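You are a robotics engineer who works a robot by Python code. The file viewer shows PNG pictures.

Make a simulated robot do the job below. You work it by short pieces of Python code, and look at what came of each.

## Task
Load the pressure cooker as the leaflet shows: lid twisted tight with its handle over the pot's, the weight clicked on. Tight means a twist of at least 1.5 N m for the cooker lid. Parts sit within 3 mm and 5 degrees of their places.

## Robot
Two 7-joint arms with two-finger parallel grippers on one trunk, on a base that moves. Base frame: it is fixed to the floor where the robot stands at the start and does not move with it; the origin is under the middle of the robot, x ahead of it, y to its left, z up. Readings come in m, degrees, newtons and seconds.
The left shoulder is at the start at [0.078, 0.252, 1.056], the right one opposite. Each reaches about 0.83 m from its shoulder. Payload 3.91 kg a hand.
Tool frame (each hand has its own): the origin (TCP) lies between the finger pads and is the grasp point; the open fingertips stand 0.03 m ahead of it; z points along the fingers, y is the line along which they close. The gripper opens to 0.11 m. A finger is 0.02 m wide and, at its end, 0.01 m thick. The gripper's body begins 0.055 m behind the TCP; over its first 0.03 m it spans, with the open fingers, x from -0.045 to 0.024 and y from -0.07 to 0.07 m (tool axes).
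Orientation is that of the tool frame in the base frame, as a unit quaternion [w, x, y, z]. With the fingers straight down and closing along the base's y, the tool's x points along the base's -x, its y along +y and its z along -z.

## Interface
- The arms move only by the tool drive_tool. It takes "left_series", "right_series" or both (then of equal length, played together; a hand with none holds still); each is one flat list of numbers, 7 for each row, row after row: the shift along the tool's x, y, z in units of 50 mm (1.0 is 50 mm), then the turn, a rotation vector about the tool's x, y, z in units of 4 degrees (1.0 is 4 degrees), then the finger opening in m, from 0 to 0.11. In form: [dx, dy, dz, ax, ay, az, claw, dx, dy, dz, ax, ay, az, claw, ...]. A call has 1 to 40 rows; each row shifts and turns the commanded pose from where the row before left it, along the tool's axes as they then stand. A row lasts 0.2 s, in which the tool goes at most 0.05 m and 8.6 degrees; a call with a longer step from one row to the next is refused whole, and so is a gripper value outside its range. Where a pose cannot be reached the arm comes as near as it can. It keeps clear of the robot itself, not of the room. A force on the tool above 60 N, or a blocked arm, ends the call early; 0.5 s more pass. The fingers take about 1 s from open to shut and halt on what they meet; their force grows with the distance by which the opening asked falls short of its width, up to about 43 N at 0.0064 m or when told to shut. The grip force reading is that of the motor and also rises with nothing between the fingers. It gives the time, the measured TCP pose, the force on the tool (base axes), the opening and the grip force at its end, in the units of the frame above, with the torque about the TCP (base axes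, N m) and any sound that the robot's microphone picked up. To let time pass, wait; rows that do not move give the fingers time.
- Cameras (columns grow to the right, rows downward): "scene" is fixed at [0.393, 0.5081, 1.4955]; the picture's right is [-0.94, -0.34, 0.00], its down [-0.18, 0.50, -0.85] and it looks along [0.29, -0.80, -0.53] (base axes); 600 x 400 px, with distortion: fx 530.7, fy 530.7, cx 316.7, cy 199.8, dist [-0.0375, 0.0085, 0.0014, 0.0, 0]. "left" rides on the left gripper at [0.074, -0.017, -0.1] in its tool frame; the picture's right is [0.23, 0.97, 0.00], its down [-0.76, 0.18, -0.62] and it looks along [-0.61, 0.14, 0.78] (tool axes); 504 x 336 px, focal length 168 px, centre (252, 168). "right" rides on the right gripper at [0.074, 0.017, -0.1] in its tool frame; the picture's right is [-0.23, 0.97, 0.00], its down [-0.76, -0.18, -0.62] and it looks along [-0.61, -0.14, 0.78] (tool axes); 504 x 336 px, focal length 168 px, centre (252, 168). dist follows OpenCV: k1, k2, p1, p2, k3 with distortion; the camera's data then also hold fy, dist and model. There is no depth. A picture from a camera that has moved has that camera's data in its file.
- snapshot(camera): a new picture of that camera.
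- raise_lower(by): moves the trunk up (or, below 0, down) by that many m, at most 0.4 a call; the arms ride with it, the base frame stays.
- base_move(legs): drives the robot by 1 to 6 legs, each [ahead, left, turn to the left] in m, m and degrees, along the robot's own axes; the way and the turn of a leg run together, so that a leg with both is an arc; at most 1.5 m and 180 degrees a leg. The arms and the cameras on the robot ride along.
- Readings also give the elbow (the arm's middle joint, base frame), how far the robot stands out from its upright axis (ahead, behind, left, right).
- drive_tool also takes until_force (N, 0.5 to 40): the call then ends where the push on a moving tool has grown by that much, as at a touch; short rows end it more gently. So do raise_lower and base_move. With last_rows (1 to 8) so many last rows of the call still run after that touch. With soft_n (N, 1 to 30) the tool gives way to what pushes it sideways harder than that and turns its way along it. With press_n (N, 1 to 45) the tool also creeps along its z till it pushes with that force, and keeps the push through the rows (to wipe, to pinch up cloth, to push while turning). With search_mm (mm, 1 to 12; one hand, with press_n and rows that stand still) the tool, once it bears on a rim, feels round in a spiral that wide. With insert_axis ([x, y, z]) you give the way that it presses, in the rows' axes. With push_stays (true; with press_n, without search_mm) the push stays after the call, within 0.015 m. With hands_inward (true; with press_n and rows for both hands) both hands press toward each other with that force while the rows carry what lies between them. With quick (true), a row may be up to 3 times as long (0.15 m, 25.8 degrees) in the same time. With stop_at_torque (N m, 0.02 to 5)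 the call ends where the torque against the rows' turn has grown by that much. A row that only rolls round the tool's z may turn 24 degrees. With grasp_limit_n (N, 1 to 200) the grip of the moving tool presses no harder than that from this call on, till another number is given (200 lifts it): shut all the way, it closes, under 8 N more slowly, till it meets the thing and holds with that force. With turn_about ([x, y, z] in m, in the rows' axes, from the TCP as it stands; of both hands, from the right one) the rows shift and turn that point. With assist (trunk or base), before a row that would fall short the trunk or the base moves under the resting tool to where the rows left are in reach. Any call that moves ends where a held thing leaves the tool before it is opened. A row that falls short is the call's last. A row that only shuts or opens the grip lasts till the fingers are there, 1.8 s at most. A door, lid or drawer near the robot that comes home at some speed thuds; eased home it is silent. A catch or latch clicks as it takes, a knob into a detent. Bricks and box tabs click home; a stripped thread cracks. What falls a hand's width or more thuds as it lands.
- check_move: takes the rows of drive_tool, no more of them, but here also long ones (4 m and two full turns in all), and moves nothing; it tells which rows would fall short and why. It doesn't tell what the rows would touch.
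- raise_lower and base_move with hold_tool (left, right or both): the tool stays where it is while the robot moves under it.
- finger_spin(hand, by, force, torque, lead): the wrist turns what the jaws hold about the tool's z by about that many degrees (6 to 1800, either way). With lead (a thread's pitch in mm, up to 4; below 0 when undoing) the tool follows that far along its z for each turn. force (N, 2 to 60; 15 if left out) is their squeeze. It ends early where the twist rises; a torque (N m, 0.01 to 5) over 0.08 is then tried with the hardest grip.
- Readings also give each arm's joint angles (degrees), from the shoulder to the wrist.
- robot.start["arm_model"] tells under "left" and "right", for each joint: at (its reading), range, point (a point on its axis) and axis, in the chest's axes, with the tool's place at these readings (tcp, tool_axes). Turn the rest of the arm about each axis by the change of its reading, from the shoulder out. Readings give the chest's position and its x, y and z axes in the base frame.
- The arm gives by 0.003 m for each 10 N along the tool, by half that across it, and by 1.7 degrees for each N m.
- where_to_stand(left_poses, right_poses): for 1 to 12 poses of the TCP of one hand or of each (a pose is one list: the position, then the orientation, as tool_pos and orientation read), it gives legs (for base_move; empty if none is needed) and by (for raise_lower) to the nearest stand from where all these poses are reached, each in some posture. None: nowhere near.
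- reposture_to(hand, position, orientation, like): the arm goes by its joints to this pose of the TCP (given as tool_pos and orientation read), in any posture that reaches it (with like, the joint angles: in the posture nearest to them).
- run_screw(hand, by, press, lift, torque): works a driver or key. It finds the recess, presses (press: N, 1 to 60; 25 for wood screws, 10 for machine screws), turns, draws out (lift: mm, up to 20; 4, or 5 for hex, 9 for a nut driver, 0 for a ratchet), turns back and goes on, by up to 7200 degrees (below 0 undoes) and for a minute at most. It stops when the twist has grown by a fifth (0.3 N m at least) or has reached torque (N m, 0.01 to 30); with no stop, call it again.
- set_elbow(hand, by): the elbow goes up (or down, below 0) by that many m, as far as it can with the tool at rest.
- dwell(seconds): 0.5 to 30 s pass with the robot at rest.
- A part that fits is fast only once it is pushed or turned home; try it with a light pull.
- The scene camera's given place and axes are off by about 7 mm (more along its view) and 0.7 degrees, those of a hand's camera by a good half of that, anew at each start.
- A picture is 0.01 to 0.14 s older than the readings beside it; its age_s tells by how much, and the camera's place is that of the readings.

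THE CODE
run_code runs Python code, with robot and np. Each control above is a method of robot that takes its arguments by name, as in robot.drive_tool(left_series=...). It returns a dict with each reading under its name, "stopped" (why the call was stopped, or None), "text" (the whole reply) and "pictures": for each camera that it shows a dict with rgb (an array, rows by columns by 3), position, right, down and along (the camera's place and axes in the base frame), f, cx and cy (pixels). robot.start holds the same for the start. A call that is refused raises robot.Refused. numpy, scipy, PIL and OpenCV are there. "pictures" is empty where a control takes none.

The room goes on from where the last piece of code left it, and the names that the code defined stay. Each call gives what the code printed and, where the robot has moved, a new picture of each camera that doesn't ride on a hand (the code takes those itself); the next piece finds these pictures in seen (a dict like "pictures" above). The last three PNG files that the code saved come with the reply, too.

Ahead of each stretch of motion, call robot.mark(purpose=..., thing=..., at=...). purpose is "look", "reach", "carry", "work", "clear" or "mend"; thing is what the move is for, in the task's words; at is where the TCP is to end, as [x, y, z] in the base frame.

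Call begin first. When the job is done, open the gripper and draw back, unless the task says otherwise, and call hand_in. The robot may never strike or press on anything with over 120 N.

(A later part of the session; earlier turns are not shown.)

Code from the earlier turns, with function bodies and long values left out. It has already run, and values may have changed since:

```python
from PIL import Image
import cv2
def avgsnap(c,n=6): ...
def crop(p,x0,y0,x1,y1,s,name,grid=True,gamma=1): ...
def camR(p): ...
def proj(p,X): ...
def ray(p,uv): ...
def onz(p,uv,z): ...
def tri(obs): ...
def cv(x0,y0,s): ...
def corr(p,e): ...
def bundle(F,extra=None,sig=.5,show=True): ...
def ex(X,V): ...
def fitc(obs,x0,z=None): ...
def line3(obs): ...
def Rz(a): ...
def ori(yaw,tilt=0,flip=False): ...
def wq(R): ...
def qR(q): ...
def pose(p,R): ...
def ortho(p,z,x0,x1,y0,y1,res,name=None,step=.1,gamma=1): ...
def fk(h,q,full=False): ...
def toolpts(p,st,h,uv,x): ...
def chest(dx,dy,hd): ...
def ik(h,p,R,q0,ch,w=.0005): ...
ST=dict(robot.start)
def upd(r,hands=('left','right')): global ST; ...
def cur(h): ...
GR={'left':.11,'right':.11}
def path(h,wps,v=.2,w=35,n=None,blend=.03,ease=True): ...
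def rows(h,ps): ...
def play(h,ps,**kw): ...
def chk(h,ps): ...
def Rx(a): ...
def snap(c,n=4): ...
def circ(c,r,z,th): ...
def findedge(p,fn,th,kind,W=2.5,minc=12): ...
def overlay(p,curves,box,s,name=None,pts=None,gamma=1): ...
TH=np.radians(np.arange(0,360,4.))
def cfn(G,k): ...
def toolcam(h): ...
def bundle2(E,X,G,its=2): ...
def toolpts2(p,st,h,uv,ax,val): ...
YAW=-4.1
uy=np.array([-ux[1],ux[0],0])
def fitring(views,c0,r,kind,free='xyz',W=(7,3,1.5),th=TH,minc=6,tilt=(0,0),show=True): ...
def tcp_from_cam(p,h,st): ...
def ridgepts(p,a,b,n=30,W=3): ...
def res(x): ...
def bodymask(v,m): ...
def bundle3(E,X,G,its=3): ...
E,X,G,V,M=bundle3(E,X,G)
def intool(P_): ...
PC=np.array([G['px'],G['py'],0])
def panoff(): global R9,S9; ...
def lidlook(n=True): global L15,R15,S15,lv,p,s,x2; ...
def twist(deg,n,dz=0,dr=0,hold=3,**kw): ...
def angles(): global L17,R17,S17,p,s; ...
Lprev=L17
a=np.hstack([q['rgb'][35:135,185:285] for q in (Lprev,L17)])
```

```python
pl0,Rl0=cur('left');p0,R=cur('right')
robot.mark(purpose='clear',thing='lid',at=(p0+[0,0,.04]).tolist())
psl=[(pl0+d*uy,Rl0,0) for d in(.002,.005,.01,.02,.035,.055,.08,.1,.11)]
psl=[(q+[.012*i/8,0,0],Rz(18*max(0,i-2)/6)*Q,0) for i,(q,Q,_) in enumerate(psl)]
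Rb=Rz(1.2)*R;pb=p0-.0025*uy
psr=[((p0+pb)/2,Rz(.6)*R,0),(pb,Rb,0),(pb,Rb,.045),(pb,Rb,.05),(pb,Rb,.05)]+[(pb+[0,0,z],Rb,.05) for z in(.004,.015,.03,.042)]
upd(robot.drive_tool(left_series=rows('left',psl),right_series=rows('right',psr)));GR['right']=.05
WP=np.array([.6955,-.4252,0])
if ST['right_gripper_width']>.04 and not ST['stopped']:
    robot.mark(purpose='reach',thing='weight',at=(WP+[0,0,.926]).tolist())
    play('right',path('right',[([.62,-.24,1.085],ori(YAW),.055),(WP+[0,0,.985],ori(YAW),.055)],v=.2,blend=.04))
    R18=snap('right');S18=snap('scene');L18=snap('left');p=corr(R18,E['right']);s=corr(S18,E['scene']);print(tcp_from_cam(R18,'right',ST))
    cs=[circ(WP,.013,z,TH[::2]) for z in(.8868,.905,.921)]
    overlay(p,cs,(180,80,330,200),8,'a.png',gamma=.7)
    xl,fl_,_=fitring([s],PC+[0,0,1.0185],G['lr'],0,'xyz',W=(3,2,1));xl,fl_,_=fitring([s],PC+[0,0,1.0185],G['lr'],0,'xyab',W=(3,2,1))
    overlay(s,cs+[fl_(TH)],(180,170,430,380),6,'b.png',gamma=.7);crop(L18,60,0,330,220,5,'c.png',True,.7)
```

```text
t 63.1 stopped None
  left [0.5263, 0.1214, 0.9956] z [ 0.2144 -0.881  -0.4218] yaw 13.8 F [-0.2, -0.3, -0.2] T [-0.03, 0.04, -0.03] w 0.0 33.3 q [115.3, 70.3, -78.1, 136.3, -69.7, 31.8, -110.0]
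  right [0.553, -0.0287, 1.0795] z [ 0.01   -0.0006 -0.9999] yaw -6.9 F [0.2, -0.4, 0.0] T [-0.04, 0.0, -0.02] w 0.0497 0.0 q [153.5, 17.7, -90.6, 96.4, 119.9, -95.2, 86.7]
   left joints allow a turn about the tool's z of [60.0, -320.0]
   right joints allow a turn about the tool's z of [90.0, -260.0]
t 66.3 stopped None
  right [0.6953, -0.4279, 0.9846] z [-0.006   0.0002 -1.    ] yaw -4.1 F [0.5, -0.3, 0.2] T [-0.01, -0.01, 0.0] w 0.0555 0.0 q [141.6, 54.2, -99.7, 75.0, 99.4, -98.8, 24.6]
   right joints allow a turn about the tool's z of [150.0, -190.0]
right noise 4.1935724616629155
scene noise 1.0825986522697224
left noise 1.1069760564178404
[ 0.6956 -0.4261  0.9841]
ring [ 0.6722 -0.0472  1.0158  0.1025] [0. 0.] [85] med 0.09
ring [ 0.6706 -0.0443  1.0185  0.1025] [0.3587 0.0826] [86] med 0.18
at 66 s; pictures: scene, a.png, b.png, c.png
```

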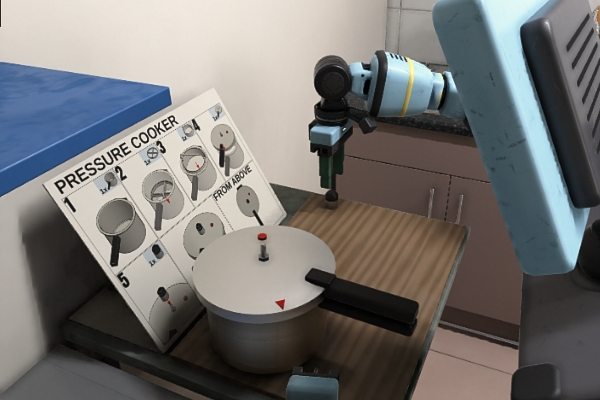

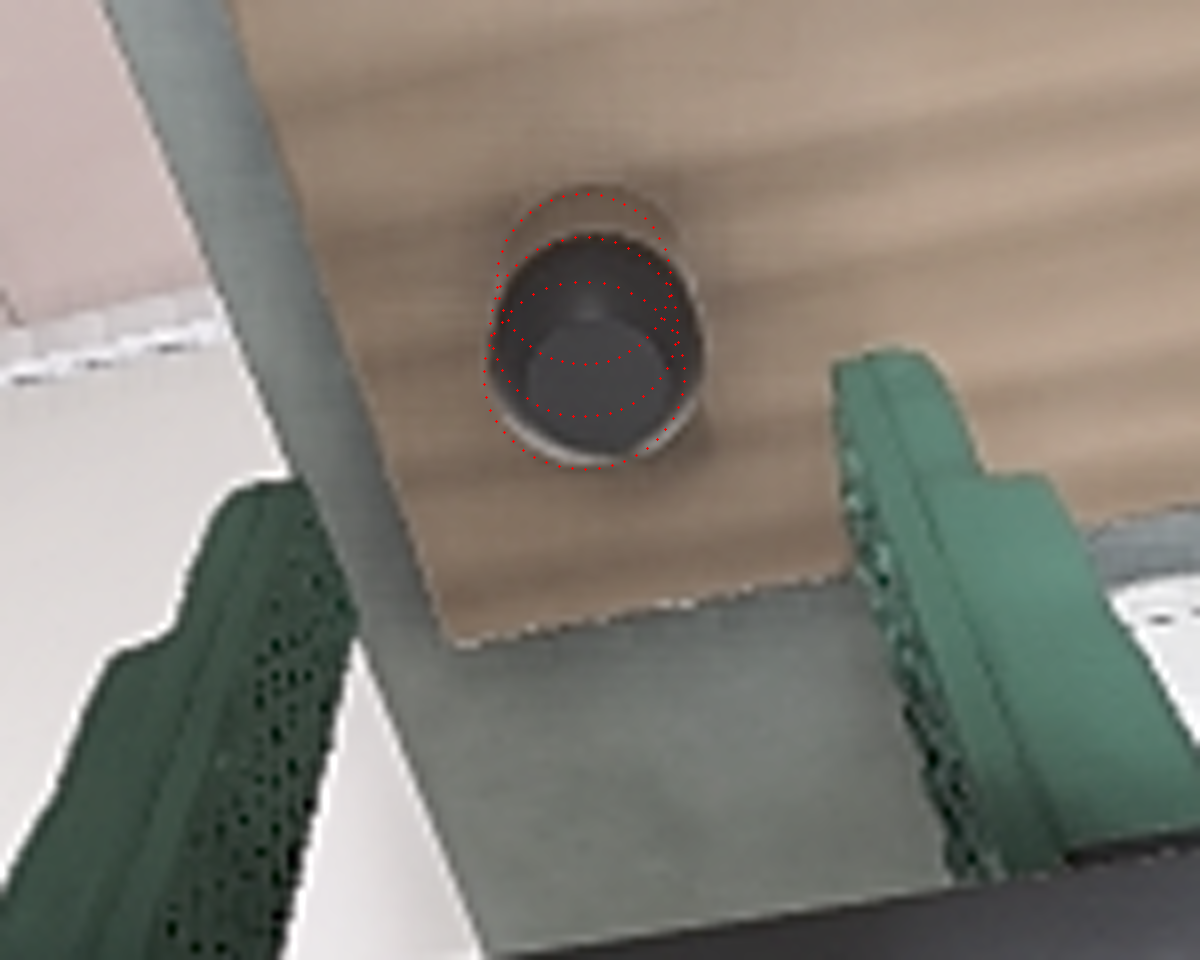

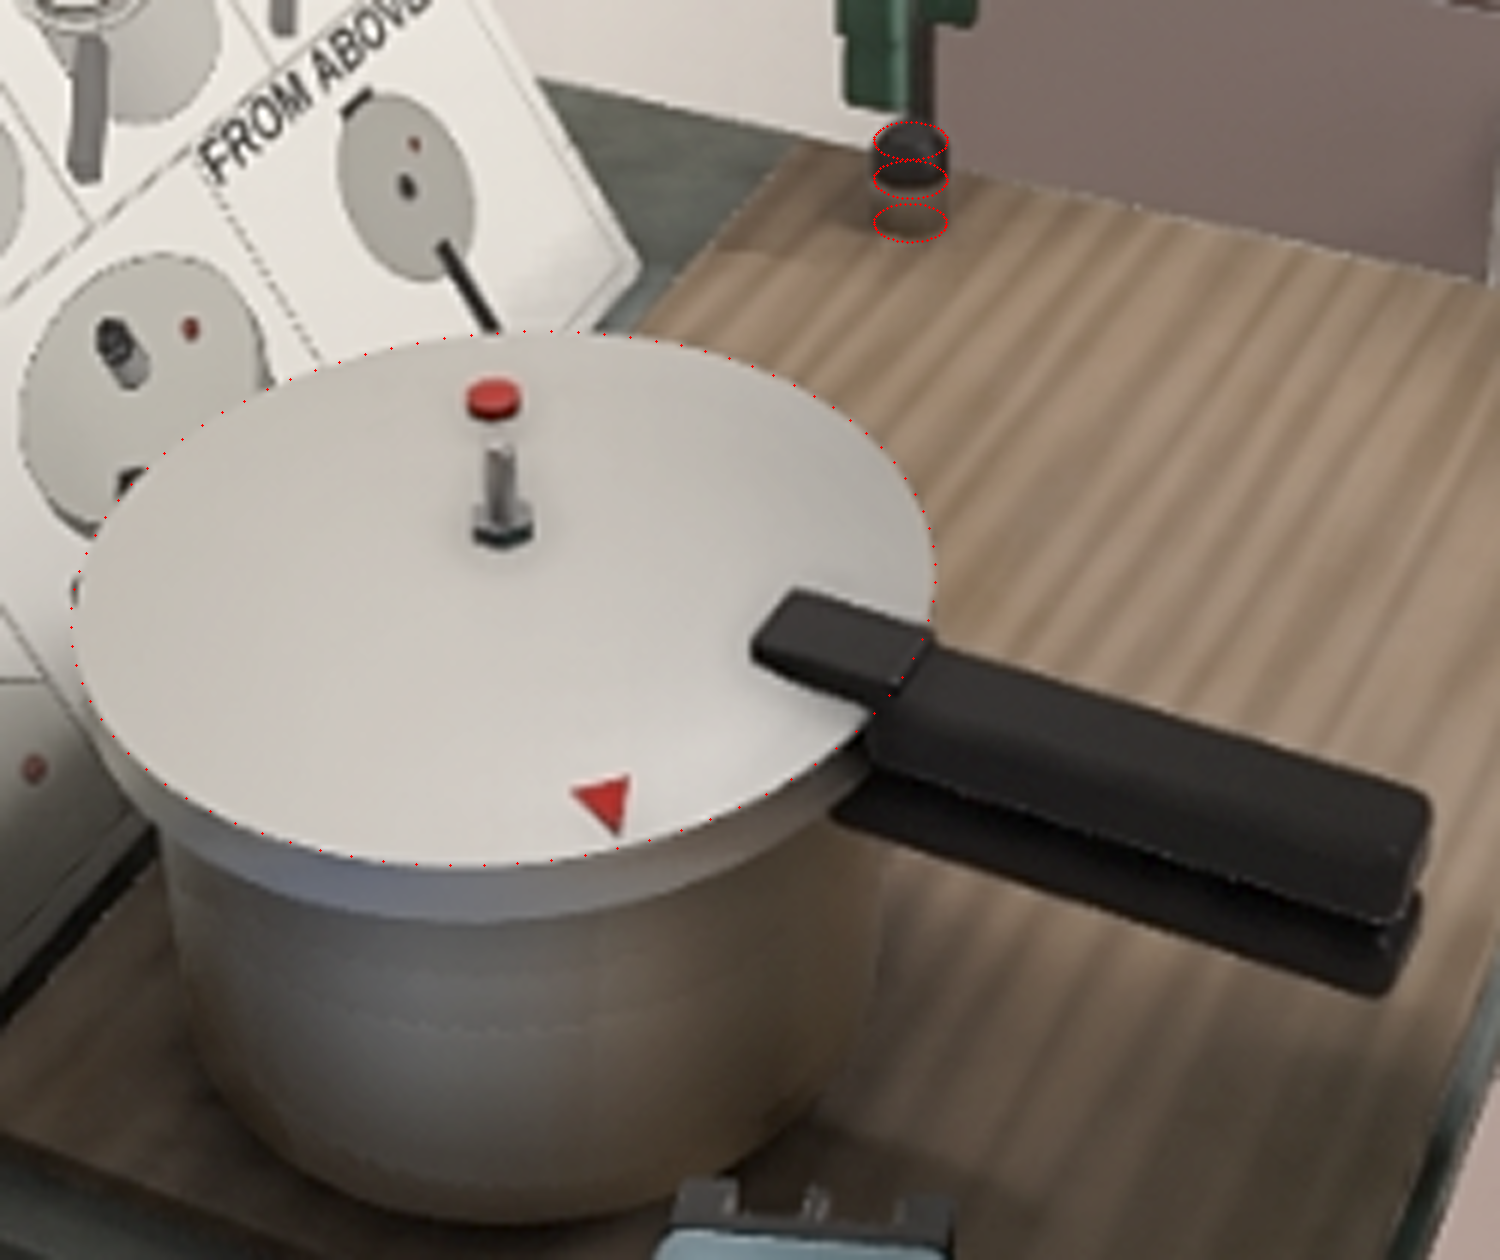

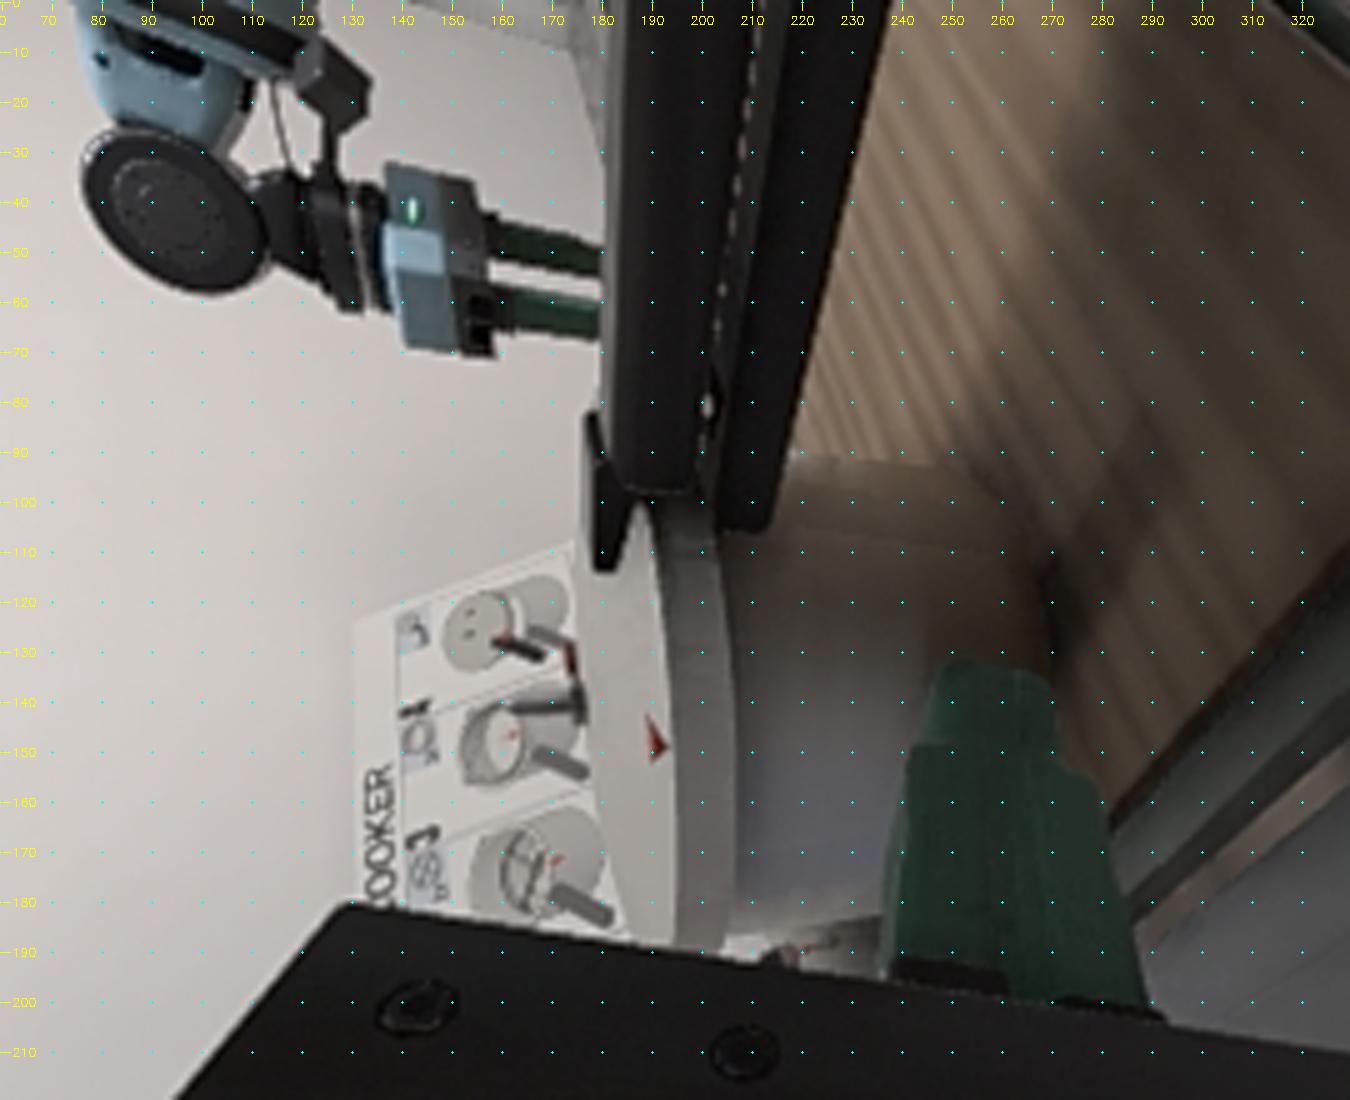

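```python
lv=corr(L18,E['left']);cb=cv(180,170,6);cc=cv(60,0,5);ca=cv(180,80,8)
print('vent top',tri([(s,cb(499,440)),(lv,cc(510,709))]),'nut',tri([(s,cb(502,527)),(lv,cc(580,705))]))
print('weight top',onz(p,ca(598,387),.9235),'foot',onz(p,ca(592,184),.8868))
tc=(tcp_from_cam(R18,'right',ST)*2+cur('right')[0])/3;p0,R=cur('right')
g=p0+np.array([.695,-.4237,.927])-tc
play('right',path('right',[(g,R,.05)],v=.1)+[(g,R,.05),(g,R,0.)])
R19=snap('right');S19=snap('scene');ST19=dict(ST);print(tcp_from_cam(R19,'right',ST))
overlay(intool(R19),[circ([0,0],.0145,z,TH[::2]) for z in(.04,.01)],(190,80,320,200),8,'a.png',gamma=.6);crop(S19,300,150,370,225,10,'b.png',False,.6)
```

```text
vent top (array([ 0.672 , -0.0458,  1.0539]), [array([-0.7,  0.5]), array([-0.4, -0.6])]) nut (array([ 0.6704, -0.0435,  1.0316]), [array([ 0.1, -0.1]), array([0.1, 0.1])])
weight top [[ 0.6958 -0.4235  0.9235]] foot [[ 0.682  -0.4199  0.8868]]
t 68.3 stopped None
  right [0.6959, -0.4233, 0.9283] z [-0.0061 -0.0018 -1.    ] yaw -4.1 F [-0.1, -0.4, 0.1] T [-0.02, 0.01, 0.03] w 0.0271 43.4 q [135.5, 55.7, -99.8, 77.9, 97.0, -92.8, 25.9]
   left_mean force [-0.22, -0.05, 0.01]
   right_mean force [-0.1, -0.06, -0.23]
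   right joints allow a turn about the tool's z of [140.0, -190.0]
right noise 2.197054802978543
scene noise 1.0833323063777183
[ 0.697  -0.424   0.9272]
at 68 s; pictures: scene, a.png, b.png
```

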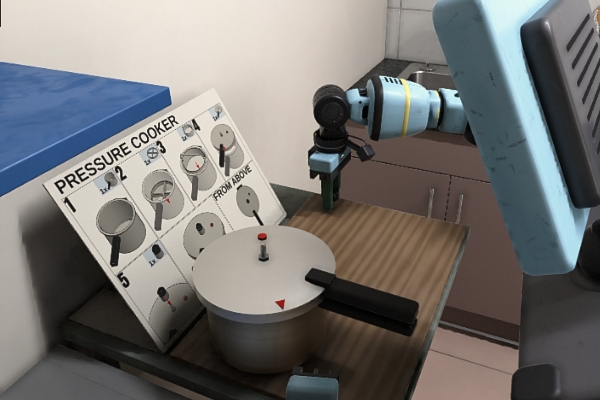

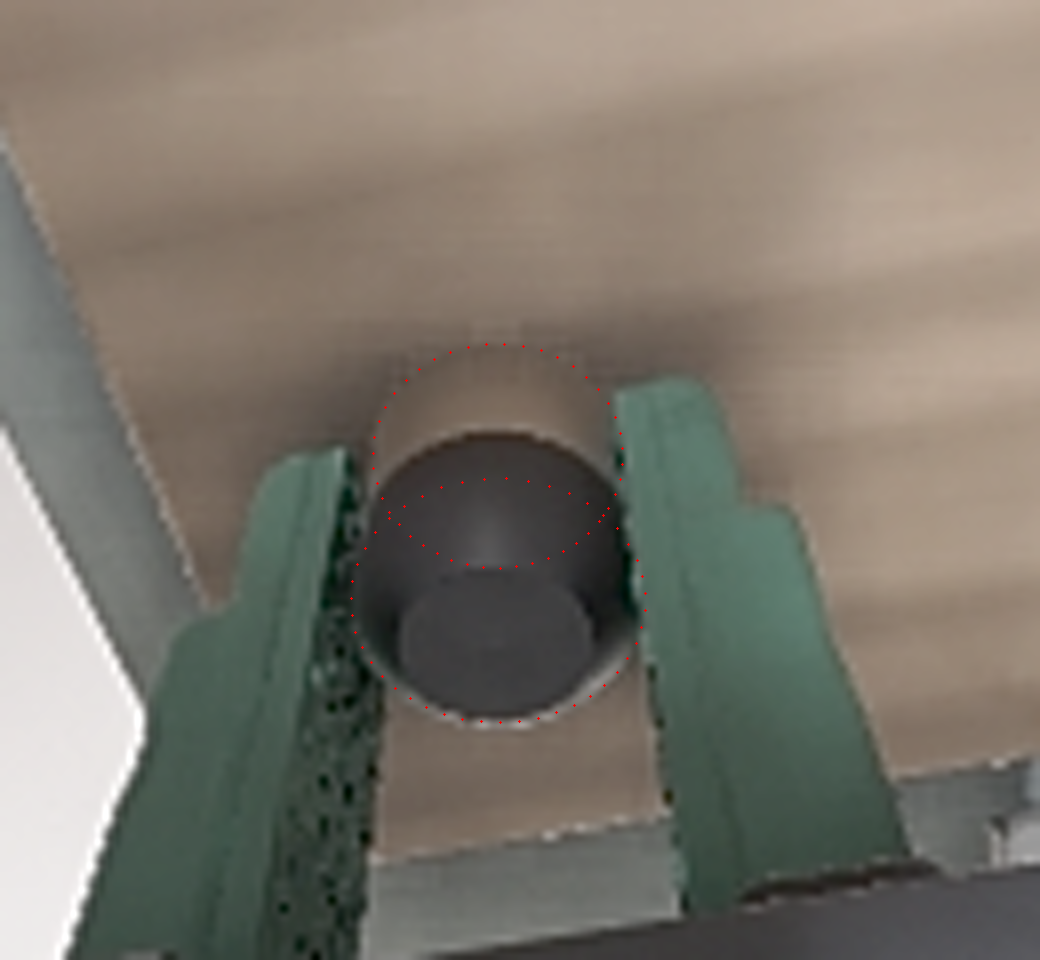

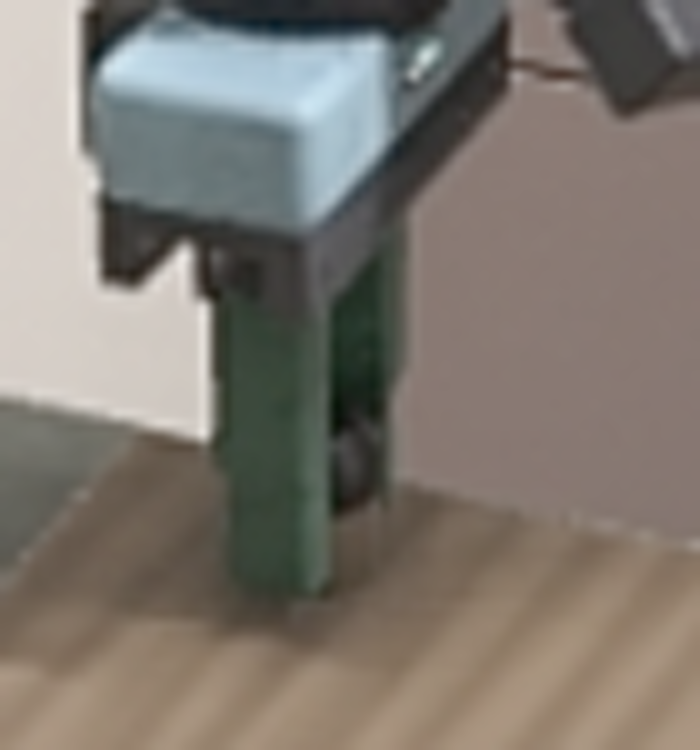

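```python
VP=np.array([.6712,-.045,0]);p0,R=cur('right');tc=(tcp_from_cam(R19,'right',ST)*2+p0)/3;o=p0-tc
robot.mark(purpose='carry',thing='weight',at=(VP+[0,0,1.078]).tolist())
ps=path('right',[(p0+[0,.003,.04],R,0),(np.array([.682,-.24,1.115]),ori(YAW),0),(VP+o+[0,-.015,1.117],ori(YAW),0),(VP+o+[0,0,1.102],ori(YAW),0)],v=.2,blend=.03)
play('right',ps+[ps[-1]]*2)
def wlook():
    global R20,S20,L20,p,s,lv
    R20=snap('right');S20=snap('scene');L20=snap('left');p=corr(R20,E['right']);s=corr(S20,E['scene']);lv=corr(L20,E['left']);print(tcp_from_cam(R20,'right',ST))
    ax=[VP+np.outer(np.arange(1.02,1.11,.005),[0,0,1])]
    overlay(p,ax,(190,60,320,190),8,'a.png',gamma=.7);overlay(s,ax,(230,195,295,270),14,'b.png',gamma=.7);overlay(lv,ax,(120,115,190,170),16,'c.png',gamma=.7)
    xx,_,_=fitring([p],VP+[0,0,1.018],G['lr'],0,'xyz',W=(4,2,1),th=np.radians(np.arange(50,310,3.)))
    print('lid centre - weight axis',xx[:2]-(tcp_from_cam(R20,'right',ST)+cur('right')[1].apply([0,0,.04]))[:2])
wlook()
```

```text
t 71.7 stopped None
  right [0.6687, -0.0433, 1.1022] z [ 0.004  -0.0001 -1.    ] yaw -4.0 F [-0.6, -0.4, -0.4] T [0.01, 0.03, -0.01] w 0.0271 42.8 q [150.0, 10.2, -92.1, 66.1, 113.8, -103.1, 62.2]
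   left_mean force [0.18, -0.28, -0.14]
   right_mean force [-0.07, 0.24, -1.35]
   right joints allow a turn about the tool's z of [120.0, -230.0]
right noise 2.707037435561841
scene noise 1.081885544363818
left noise 1.3745461029661574
[ 0.6693 -0.0444  1.1021]
ring [ 0.6686 -0.0445  1.0174  0.1025] [0. 0.] [59] med 0.10
lid centre - weight axis [-0.0009 -0.0001]
at 72 s; pictures: scene, a.png, b.png, c.png
```

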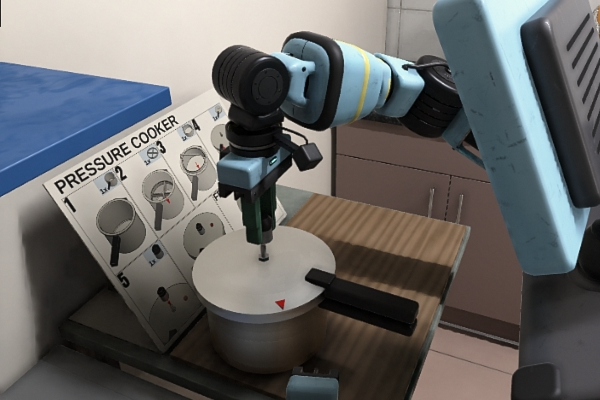

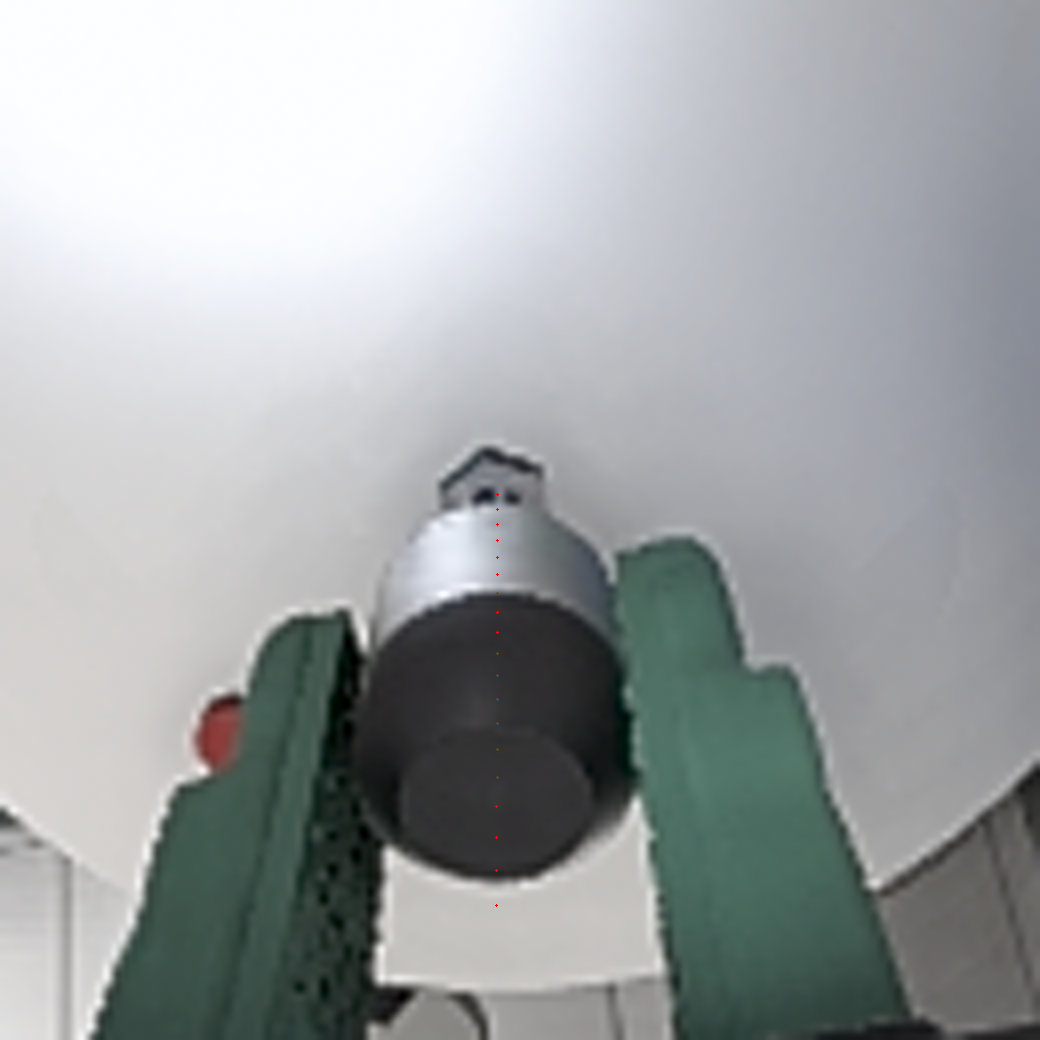

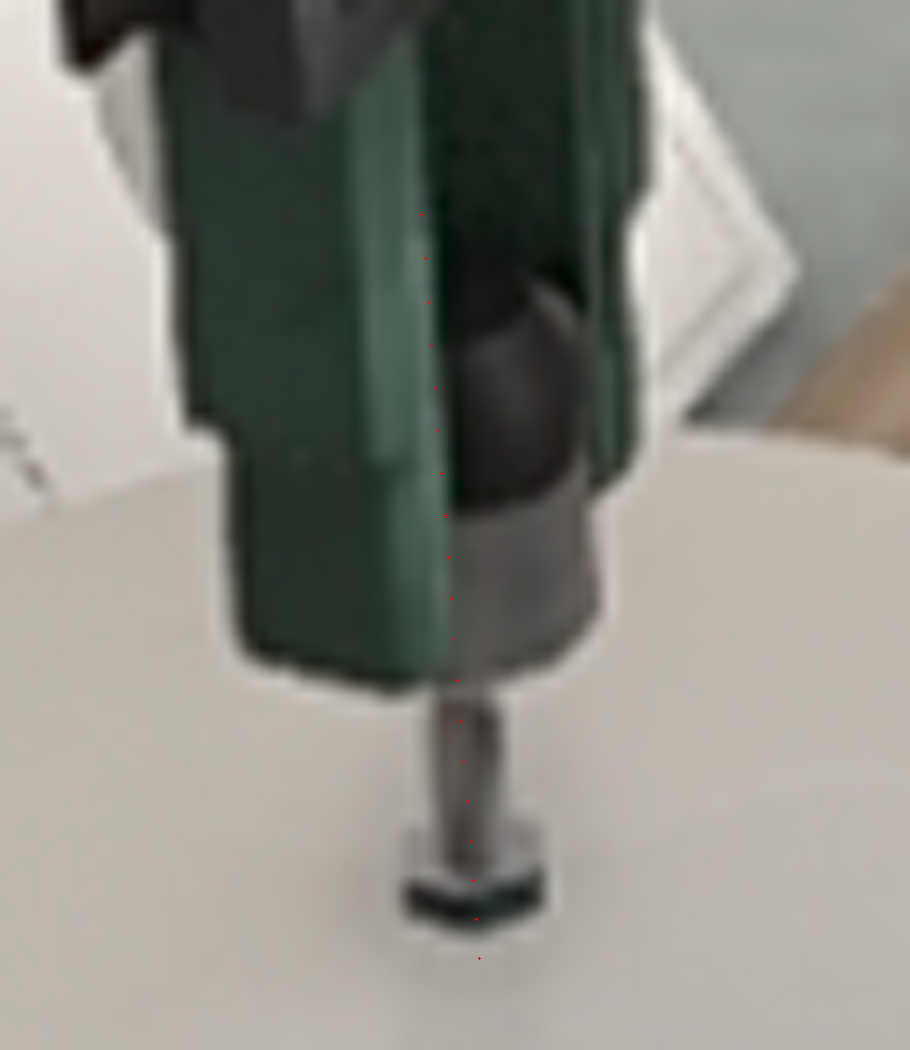

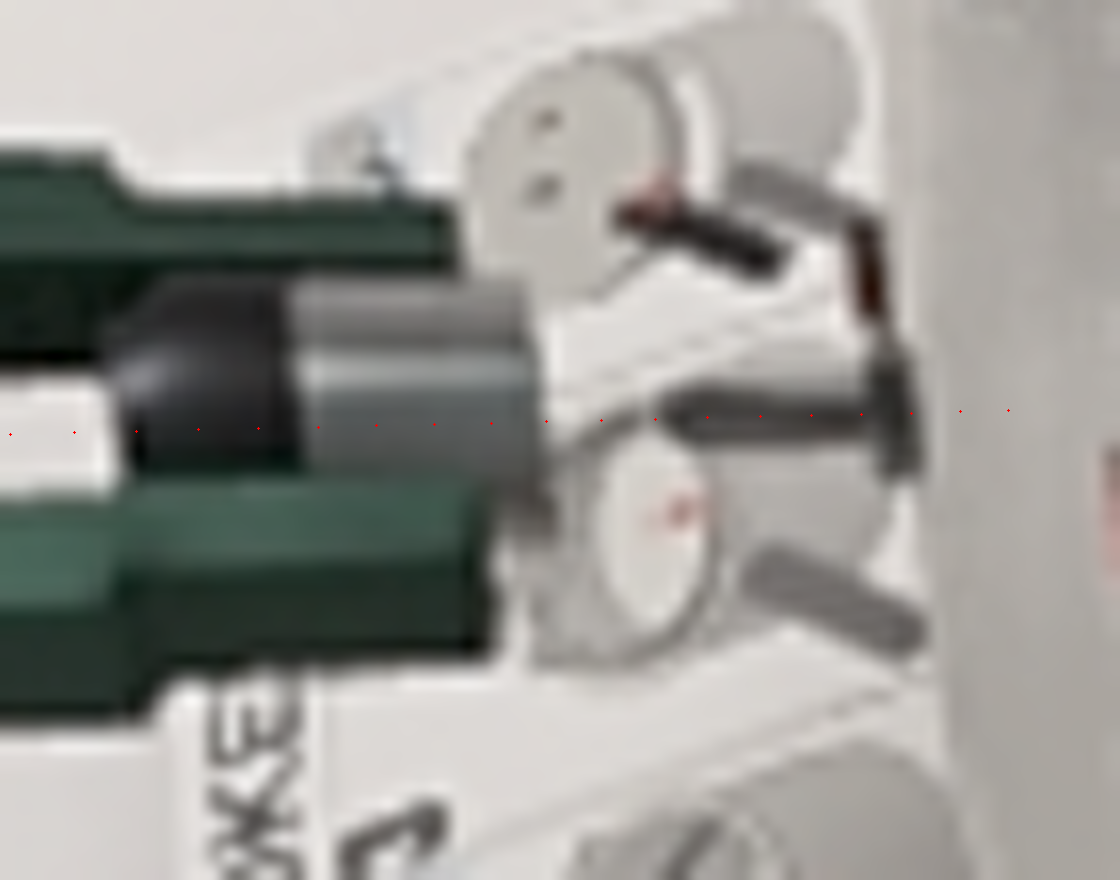

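```python
p0,R=cur('right');d=np.array([.0014,.0002,0])
r=play('right',path('right',[(p0+d+[0,0,-.005],R,0),(p0+d+[0,0,-.034],R,0)],n=12,ease=False,blend=.002),until_force=5)
print(r['text'][-300:])
wlook()
```

```text
t 74.7 stopped stopped in row 12 (right hand): the force on the tool changed by as much as was asked; the commanded pose now lies on the row's line, as far along as the tool got
  right [0.6701, -0.0461, 1.0733] z [ 0.  0. -1.] yaw -4.0 F [-2.5, -0.5, -1.8] T [0.01, 0.09, 0.04] w 0.0271 43.0 q [147.2, 11.6, -92.4, 69.8, 112.1, -100.6, 63.8]
   right joints allow a turn about the tool's z of [120.0, -230.0]
   heard snap
   stopped in row 12 (right hand) the force on the tool changed by as much as was asked; the commanded pose now lies on the row's line, as far along as the tool got

chest position: [0.1765, 0.0008, 1.0686]
chest axes: [[0.8434, 0.0, -0.5372], [0.0, 1.0, 0.0001], [0.5372, -0.0001, 0.8434]]
heard: snap
stopped in row 12 (right hand): the force on the tool changed by as much as was asked; the commanded pose now lies on the row's line, as far along as the tool got
right noise 4.182195055193913
scene noise 1.0831002940234022
left noise 1.3354761038755338
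[ 0.6709 -0.0455  1.0732]
ring [ 0.6694 -0.045   1.0182  0.1025] [0. 0.] [55] med 0.09
lid centre - weight axis [-0.0015  0.0005]
at 75 s; pictures: scene, a.png, b.png, c.png
```

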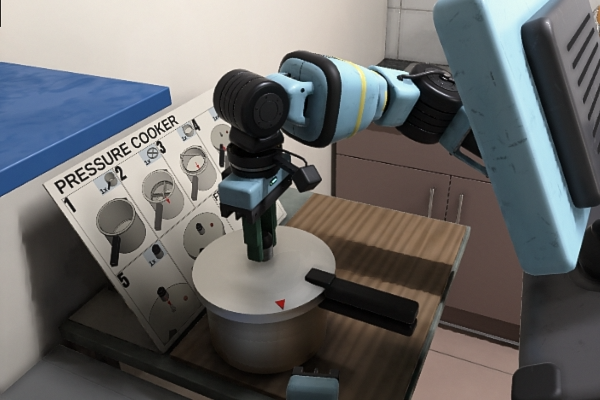

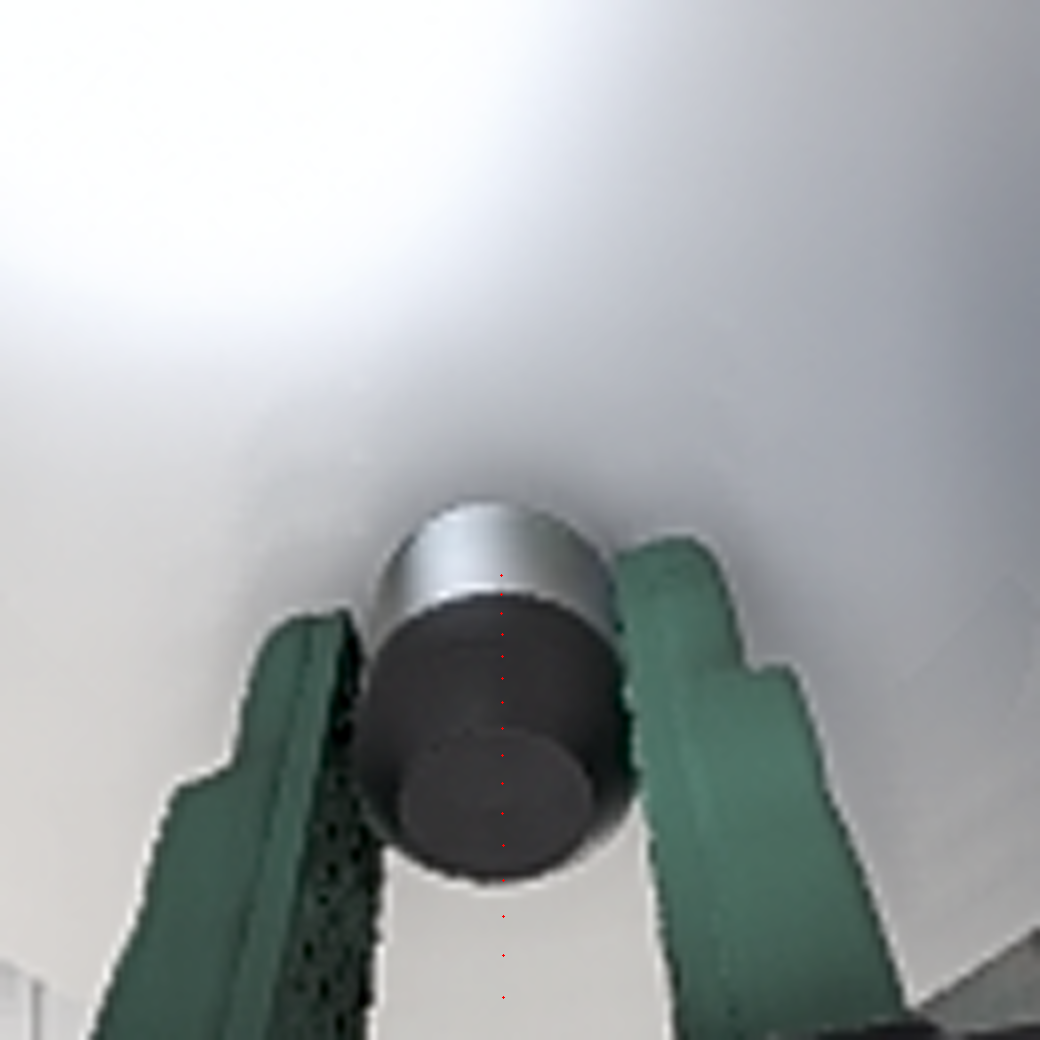

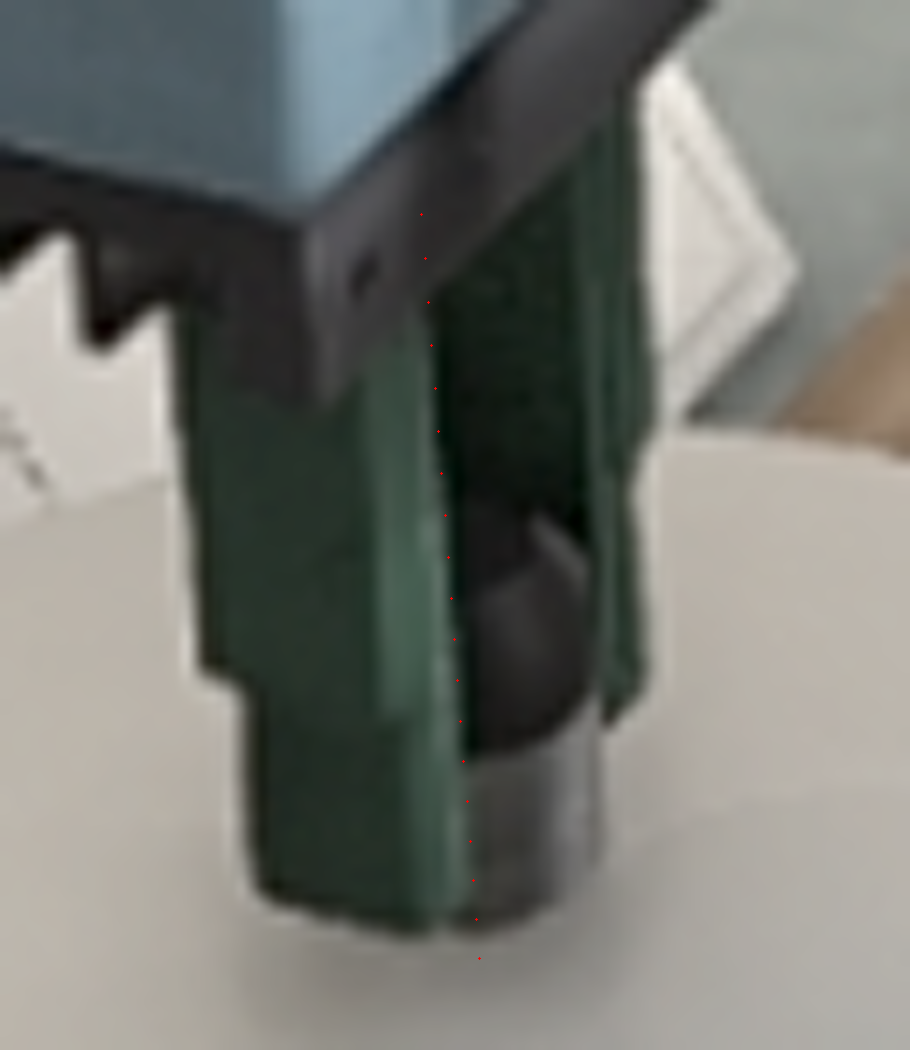

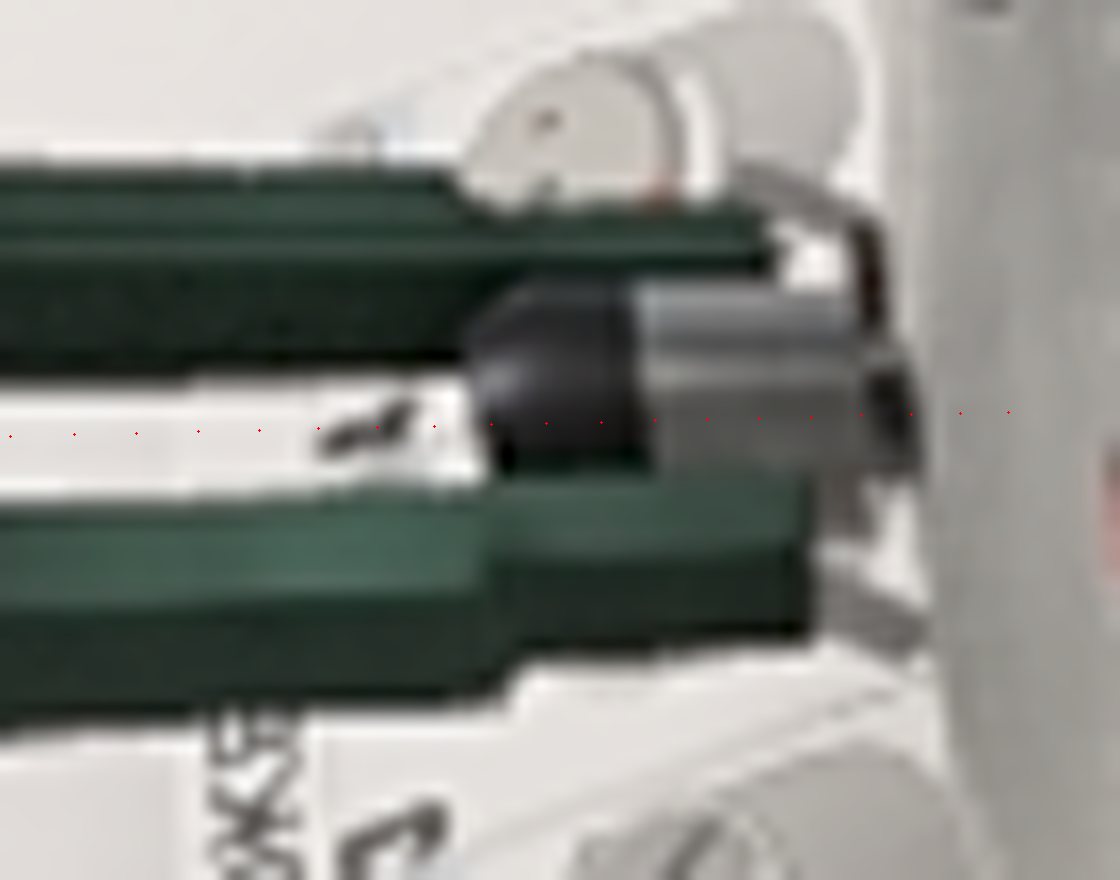

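```python
p0,R=cur('right')
robot.mark(purpose='work',thing='weight',at=p0.tolist())
def dz(mm,hold=3,dx=0):
    r=robot.drive_tool(right_series=[dx/100,0,mm/100,0,0,0,0]*2+[0,0,0,0,0,0,0]*hold);upd(r,['right']);return r['right_mean force'][2]
f1=dz(3,dx=.4)
f2=dz(-3.8)
print(f1,f2)
```

```text
t 75.7 stopped None
  right [0.67, -0.0461, 1.0733] z [ 0.0001  0.002  -1.    ] yaw -4.0 F [0.0, -0.4, 3.6] T [-0.03, 0.15, 0.01] w 0.0271 43.1 q [147.2, 11.7, -92.3, 69.9, 112.0, -100.6, 63.9]
   left_mean force [-0.17, -0.32, -0.2]
   right_mean force [0.78, 0.17, 4.62]
   right joints allow a turn about the tool's z of [120.0, -240.0]
t 76.8 stopped None
  right [0.67, -0.0461, 1.0733] z [ 0.  0. -1.] yaw -4.0 F [-0.6, 0.4, -3.0] T [-0.02, 0.06, -0.02] w 0.0271 42.4 q [147.2, 11.7, -92.3, 70.0, 112.0, -100.6, 64.0]
   left_mean force [0.18, -0.1, 0.1]
   right_mean force [0.14, 0.31, -2.15]
   right joints allow a turn about the tool's z of [120.0, -240.0]
4.62 -2.15
at 77 s; pictures: scene
```

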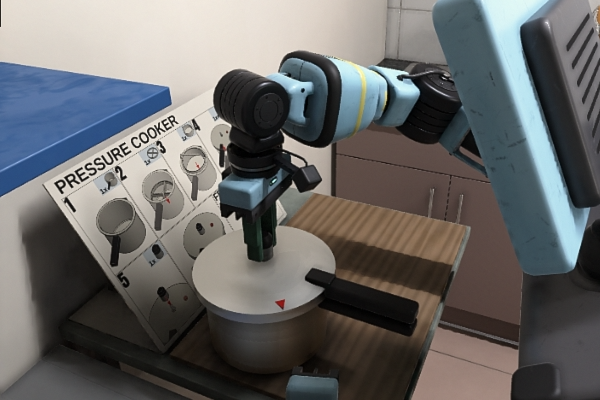

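```python
Lb=L20
f3_=dz(-.7,hold=4)
L21=snap('left');a=np.vstack([q['rgb'][122:162,125:190] for q in (Lb,L21)]);Image.fromarray(cv2.resize(a,None,fx=14,fy=14,interpolation=cv2.INTER_CUBIC)).save('a.png')
```

```text
t 78.1 stopped None
  right [0.6701, -0.0461, 1.0733] z [ 0.  0. -1.] yaw -4.0 F [-1.7, 0.0, -6.0] T [-0.02, 0.11, -0.01] w 0.0271 42.8 q [147.2, 11.7, -92.3, 70.0, 112.0, -100.6, 64.0]
   left_mean force [0.01, -0.09, 0.07]
   right_mean force [-0.99, 0.09, -5.77]
   right joints allow a turn about the tool's z of [120.0, -230.0]
left noise 1.322275379868562
at 78 s; pictures: scene, a.png
```

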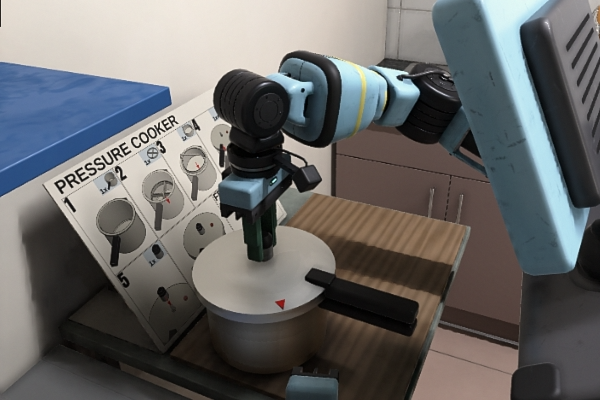

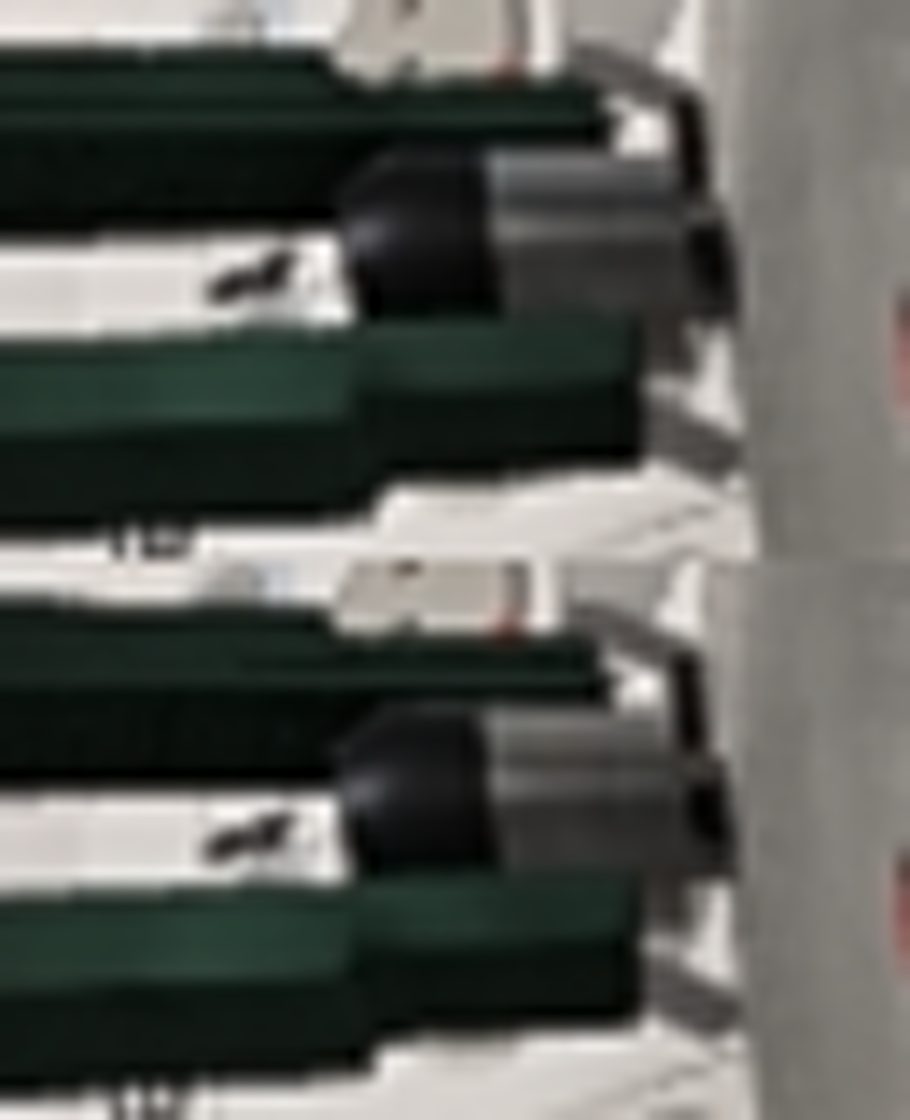

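```python
p0,R=cur('right');pl0,Rl0=cur('left')
end=np.array([.55,-.22,1.13])
robot.mark(purpose='clear',thing='weight',at=end.tolist())
pb=p0+[0,0,-.0018]
GR['right']=.06
psr=[(pb,R,0),(pb,R,0),(pb,R,.06)]+path('right',[(p0+[0,0,.055],R,.06),(end,R,.08)],v=.15,blend=.015)
n=len(psr)-3
psl=[(pl0,Rl0,0)]*3+path('left',[(pl0+[0,.04,.02],Rl0,.06)],n=n)
upd(robot.drive_tool(left_series=rows('left',psl),right_series=rows('right',psr)))
S22=snap('scene');L22=snap('left');R22=snap('right')
crop(S22,170,190,450,390,5,'a.png',False,.7);crop(L22,100,0,300,200,6,'b.png',False,.7);crop(R22,200,0,504,220,5,'c.png',False,.7)
xl,fl_,_=fitring([corr(S22,E['scene'])],PC+[0,0,1.0178],G['lr'],0,'xyab',W=(3,2,1))
```

```text
t 81.7 stopped None
  left [0.5259, 0.1613, 1.0156] z [ 0.2144 -0.881  -0.4218] yaw 13.8 F [0.4, -0.1, 0.0] T [-0.02, -0.02, 0.0] w 0.0612 0.0 q [116.2, 76.9, -74.9, 134.5, -55.9, 37.0, -121.6]
  right [0.551, -0.2189, 1.1303] z [ 0.0021  0.0039 -1.    ] yaw -4.1 F [0.5, -0.3, 0.4] T [-0.01, 0.0, -0.01] w 0.0804 0.2 q [156.0, 44.8, -85.9, 103.3, 121.0, -110.0, 69.1]
   left joints allow a turn about the tool's z of [50.0, -310.0]
   right joints allow a turn about the tool's z of [100.0, -240.0]
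scene noise 1.081683348095846
left noise 3.658740859243145
right noise 1.111152519363707
ring [ 0.6711 -0.045   1.0178  0.1025] [0.2548 0.0669] [87] med 0.10
at 82 s; pictures: scene, a.png, b.png, c.png
```

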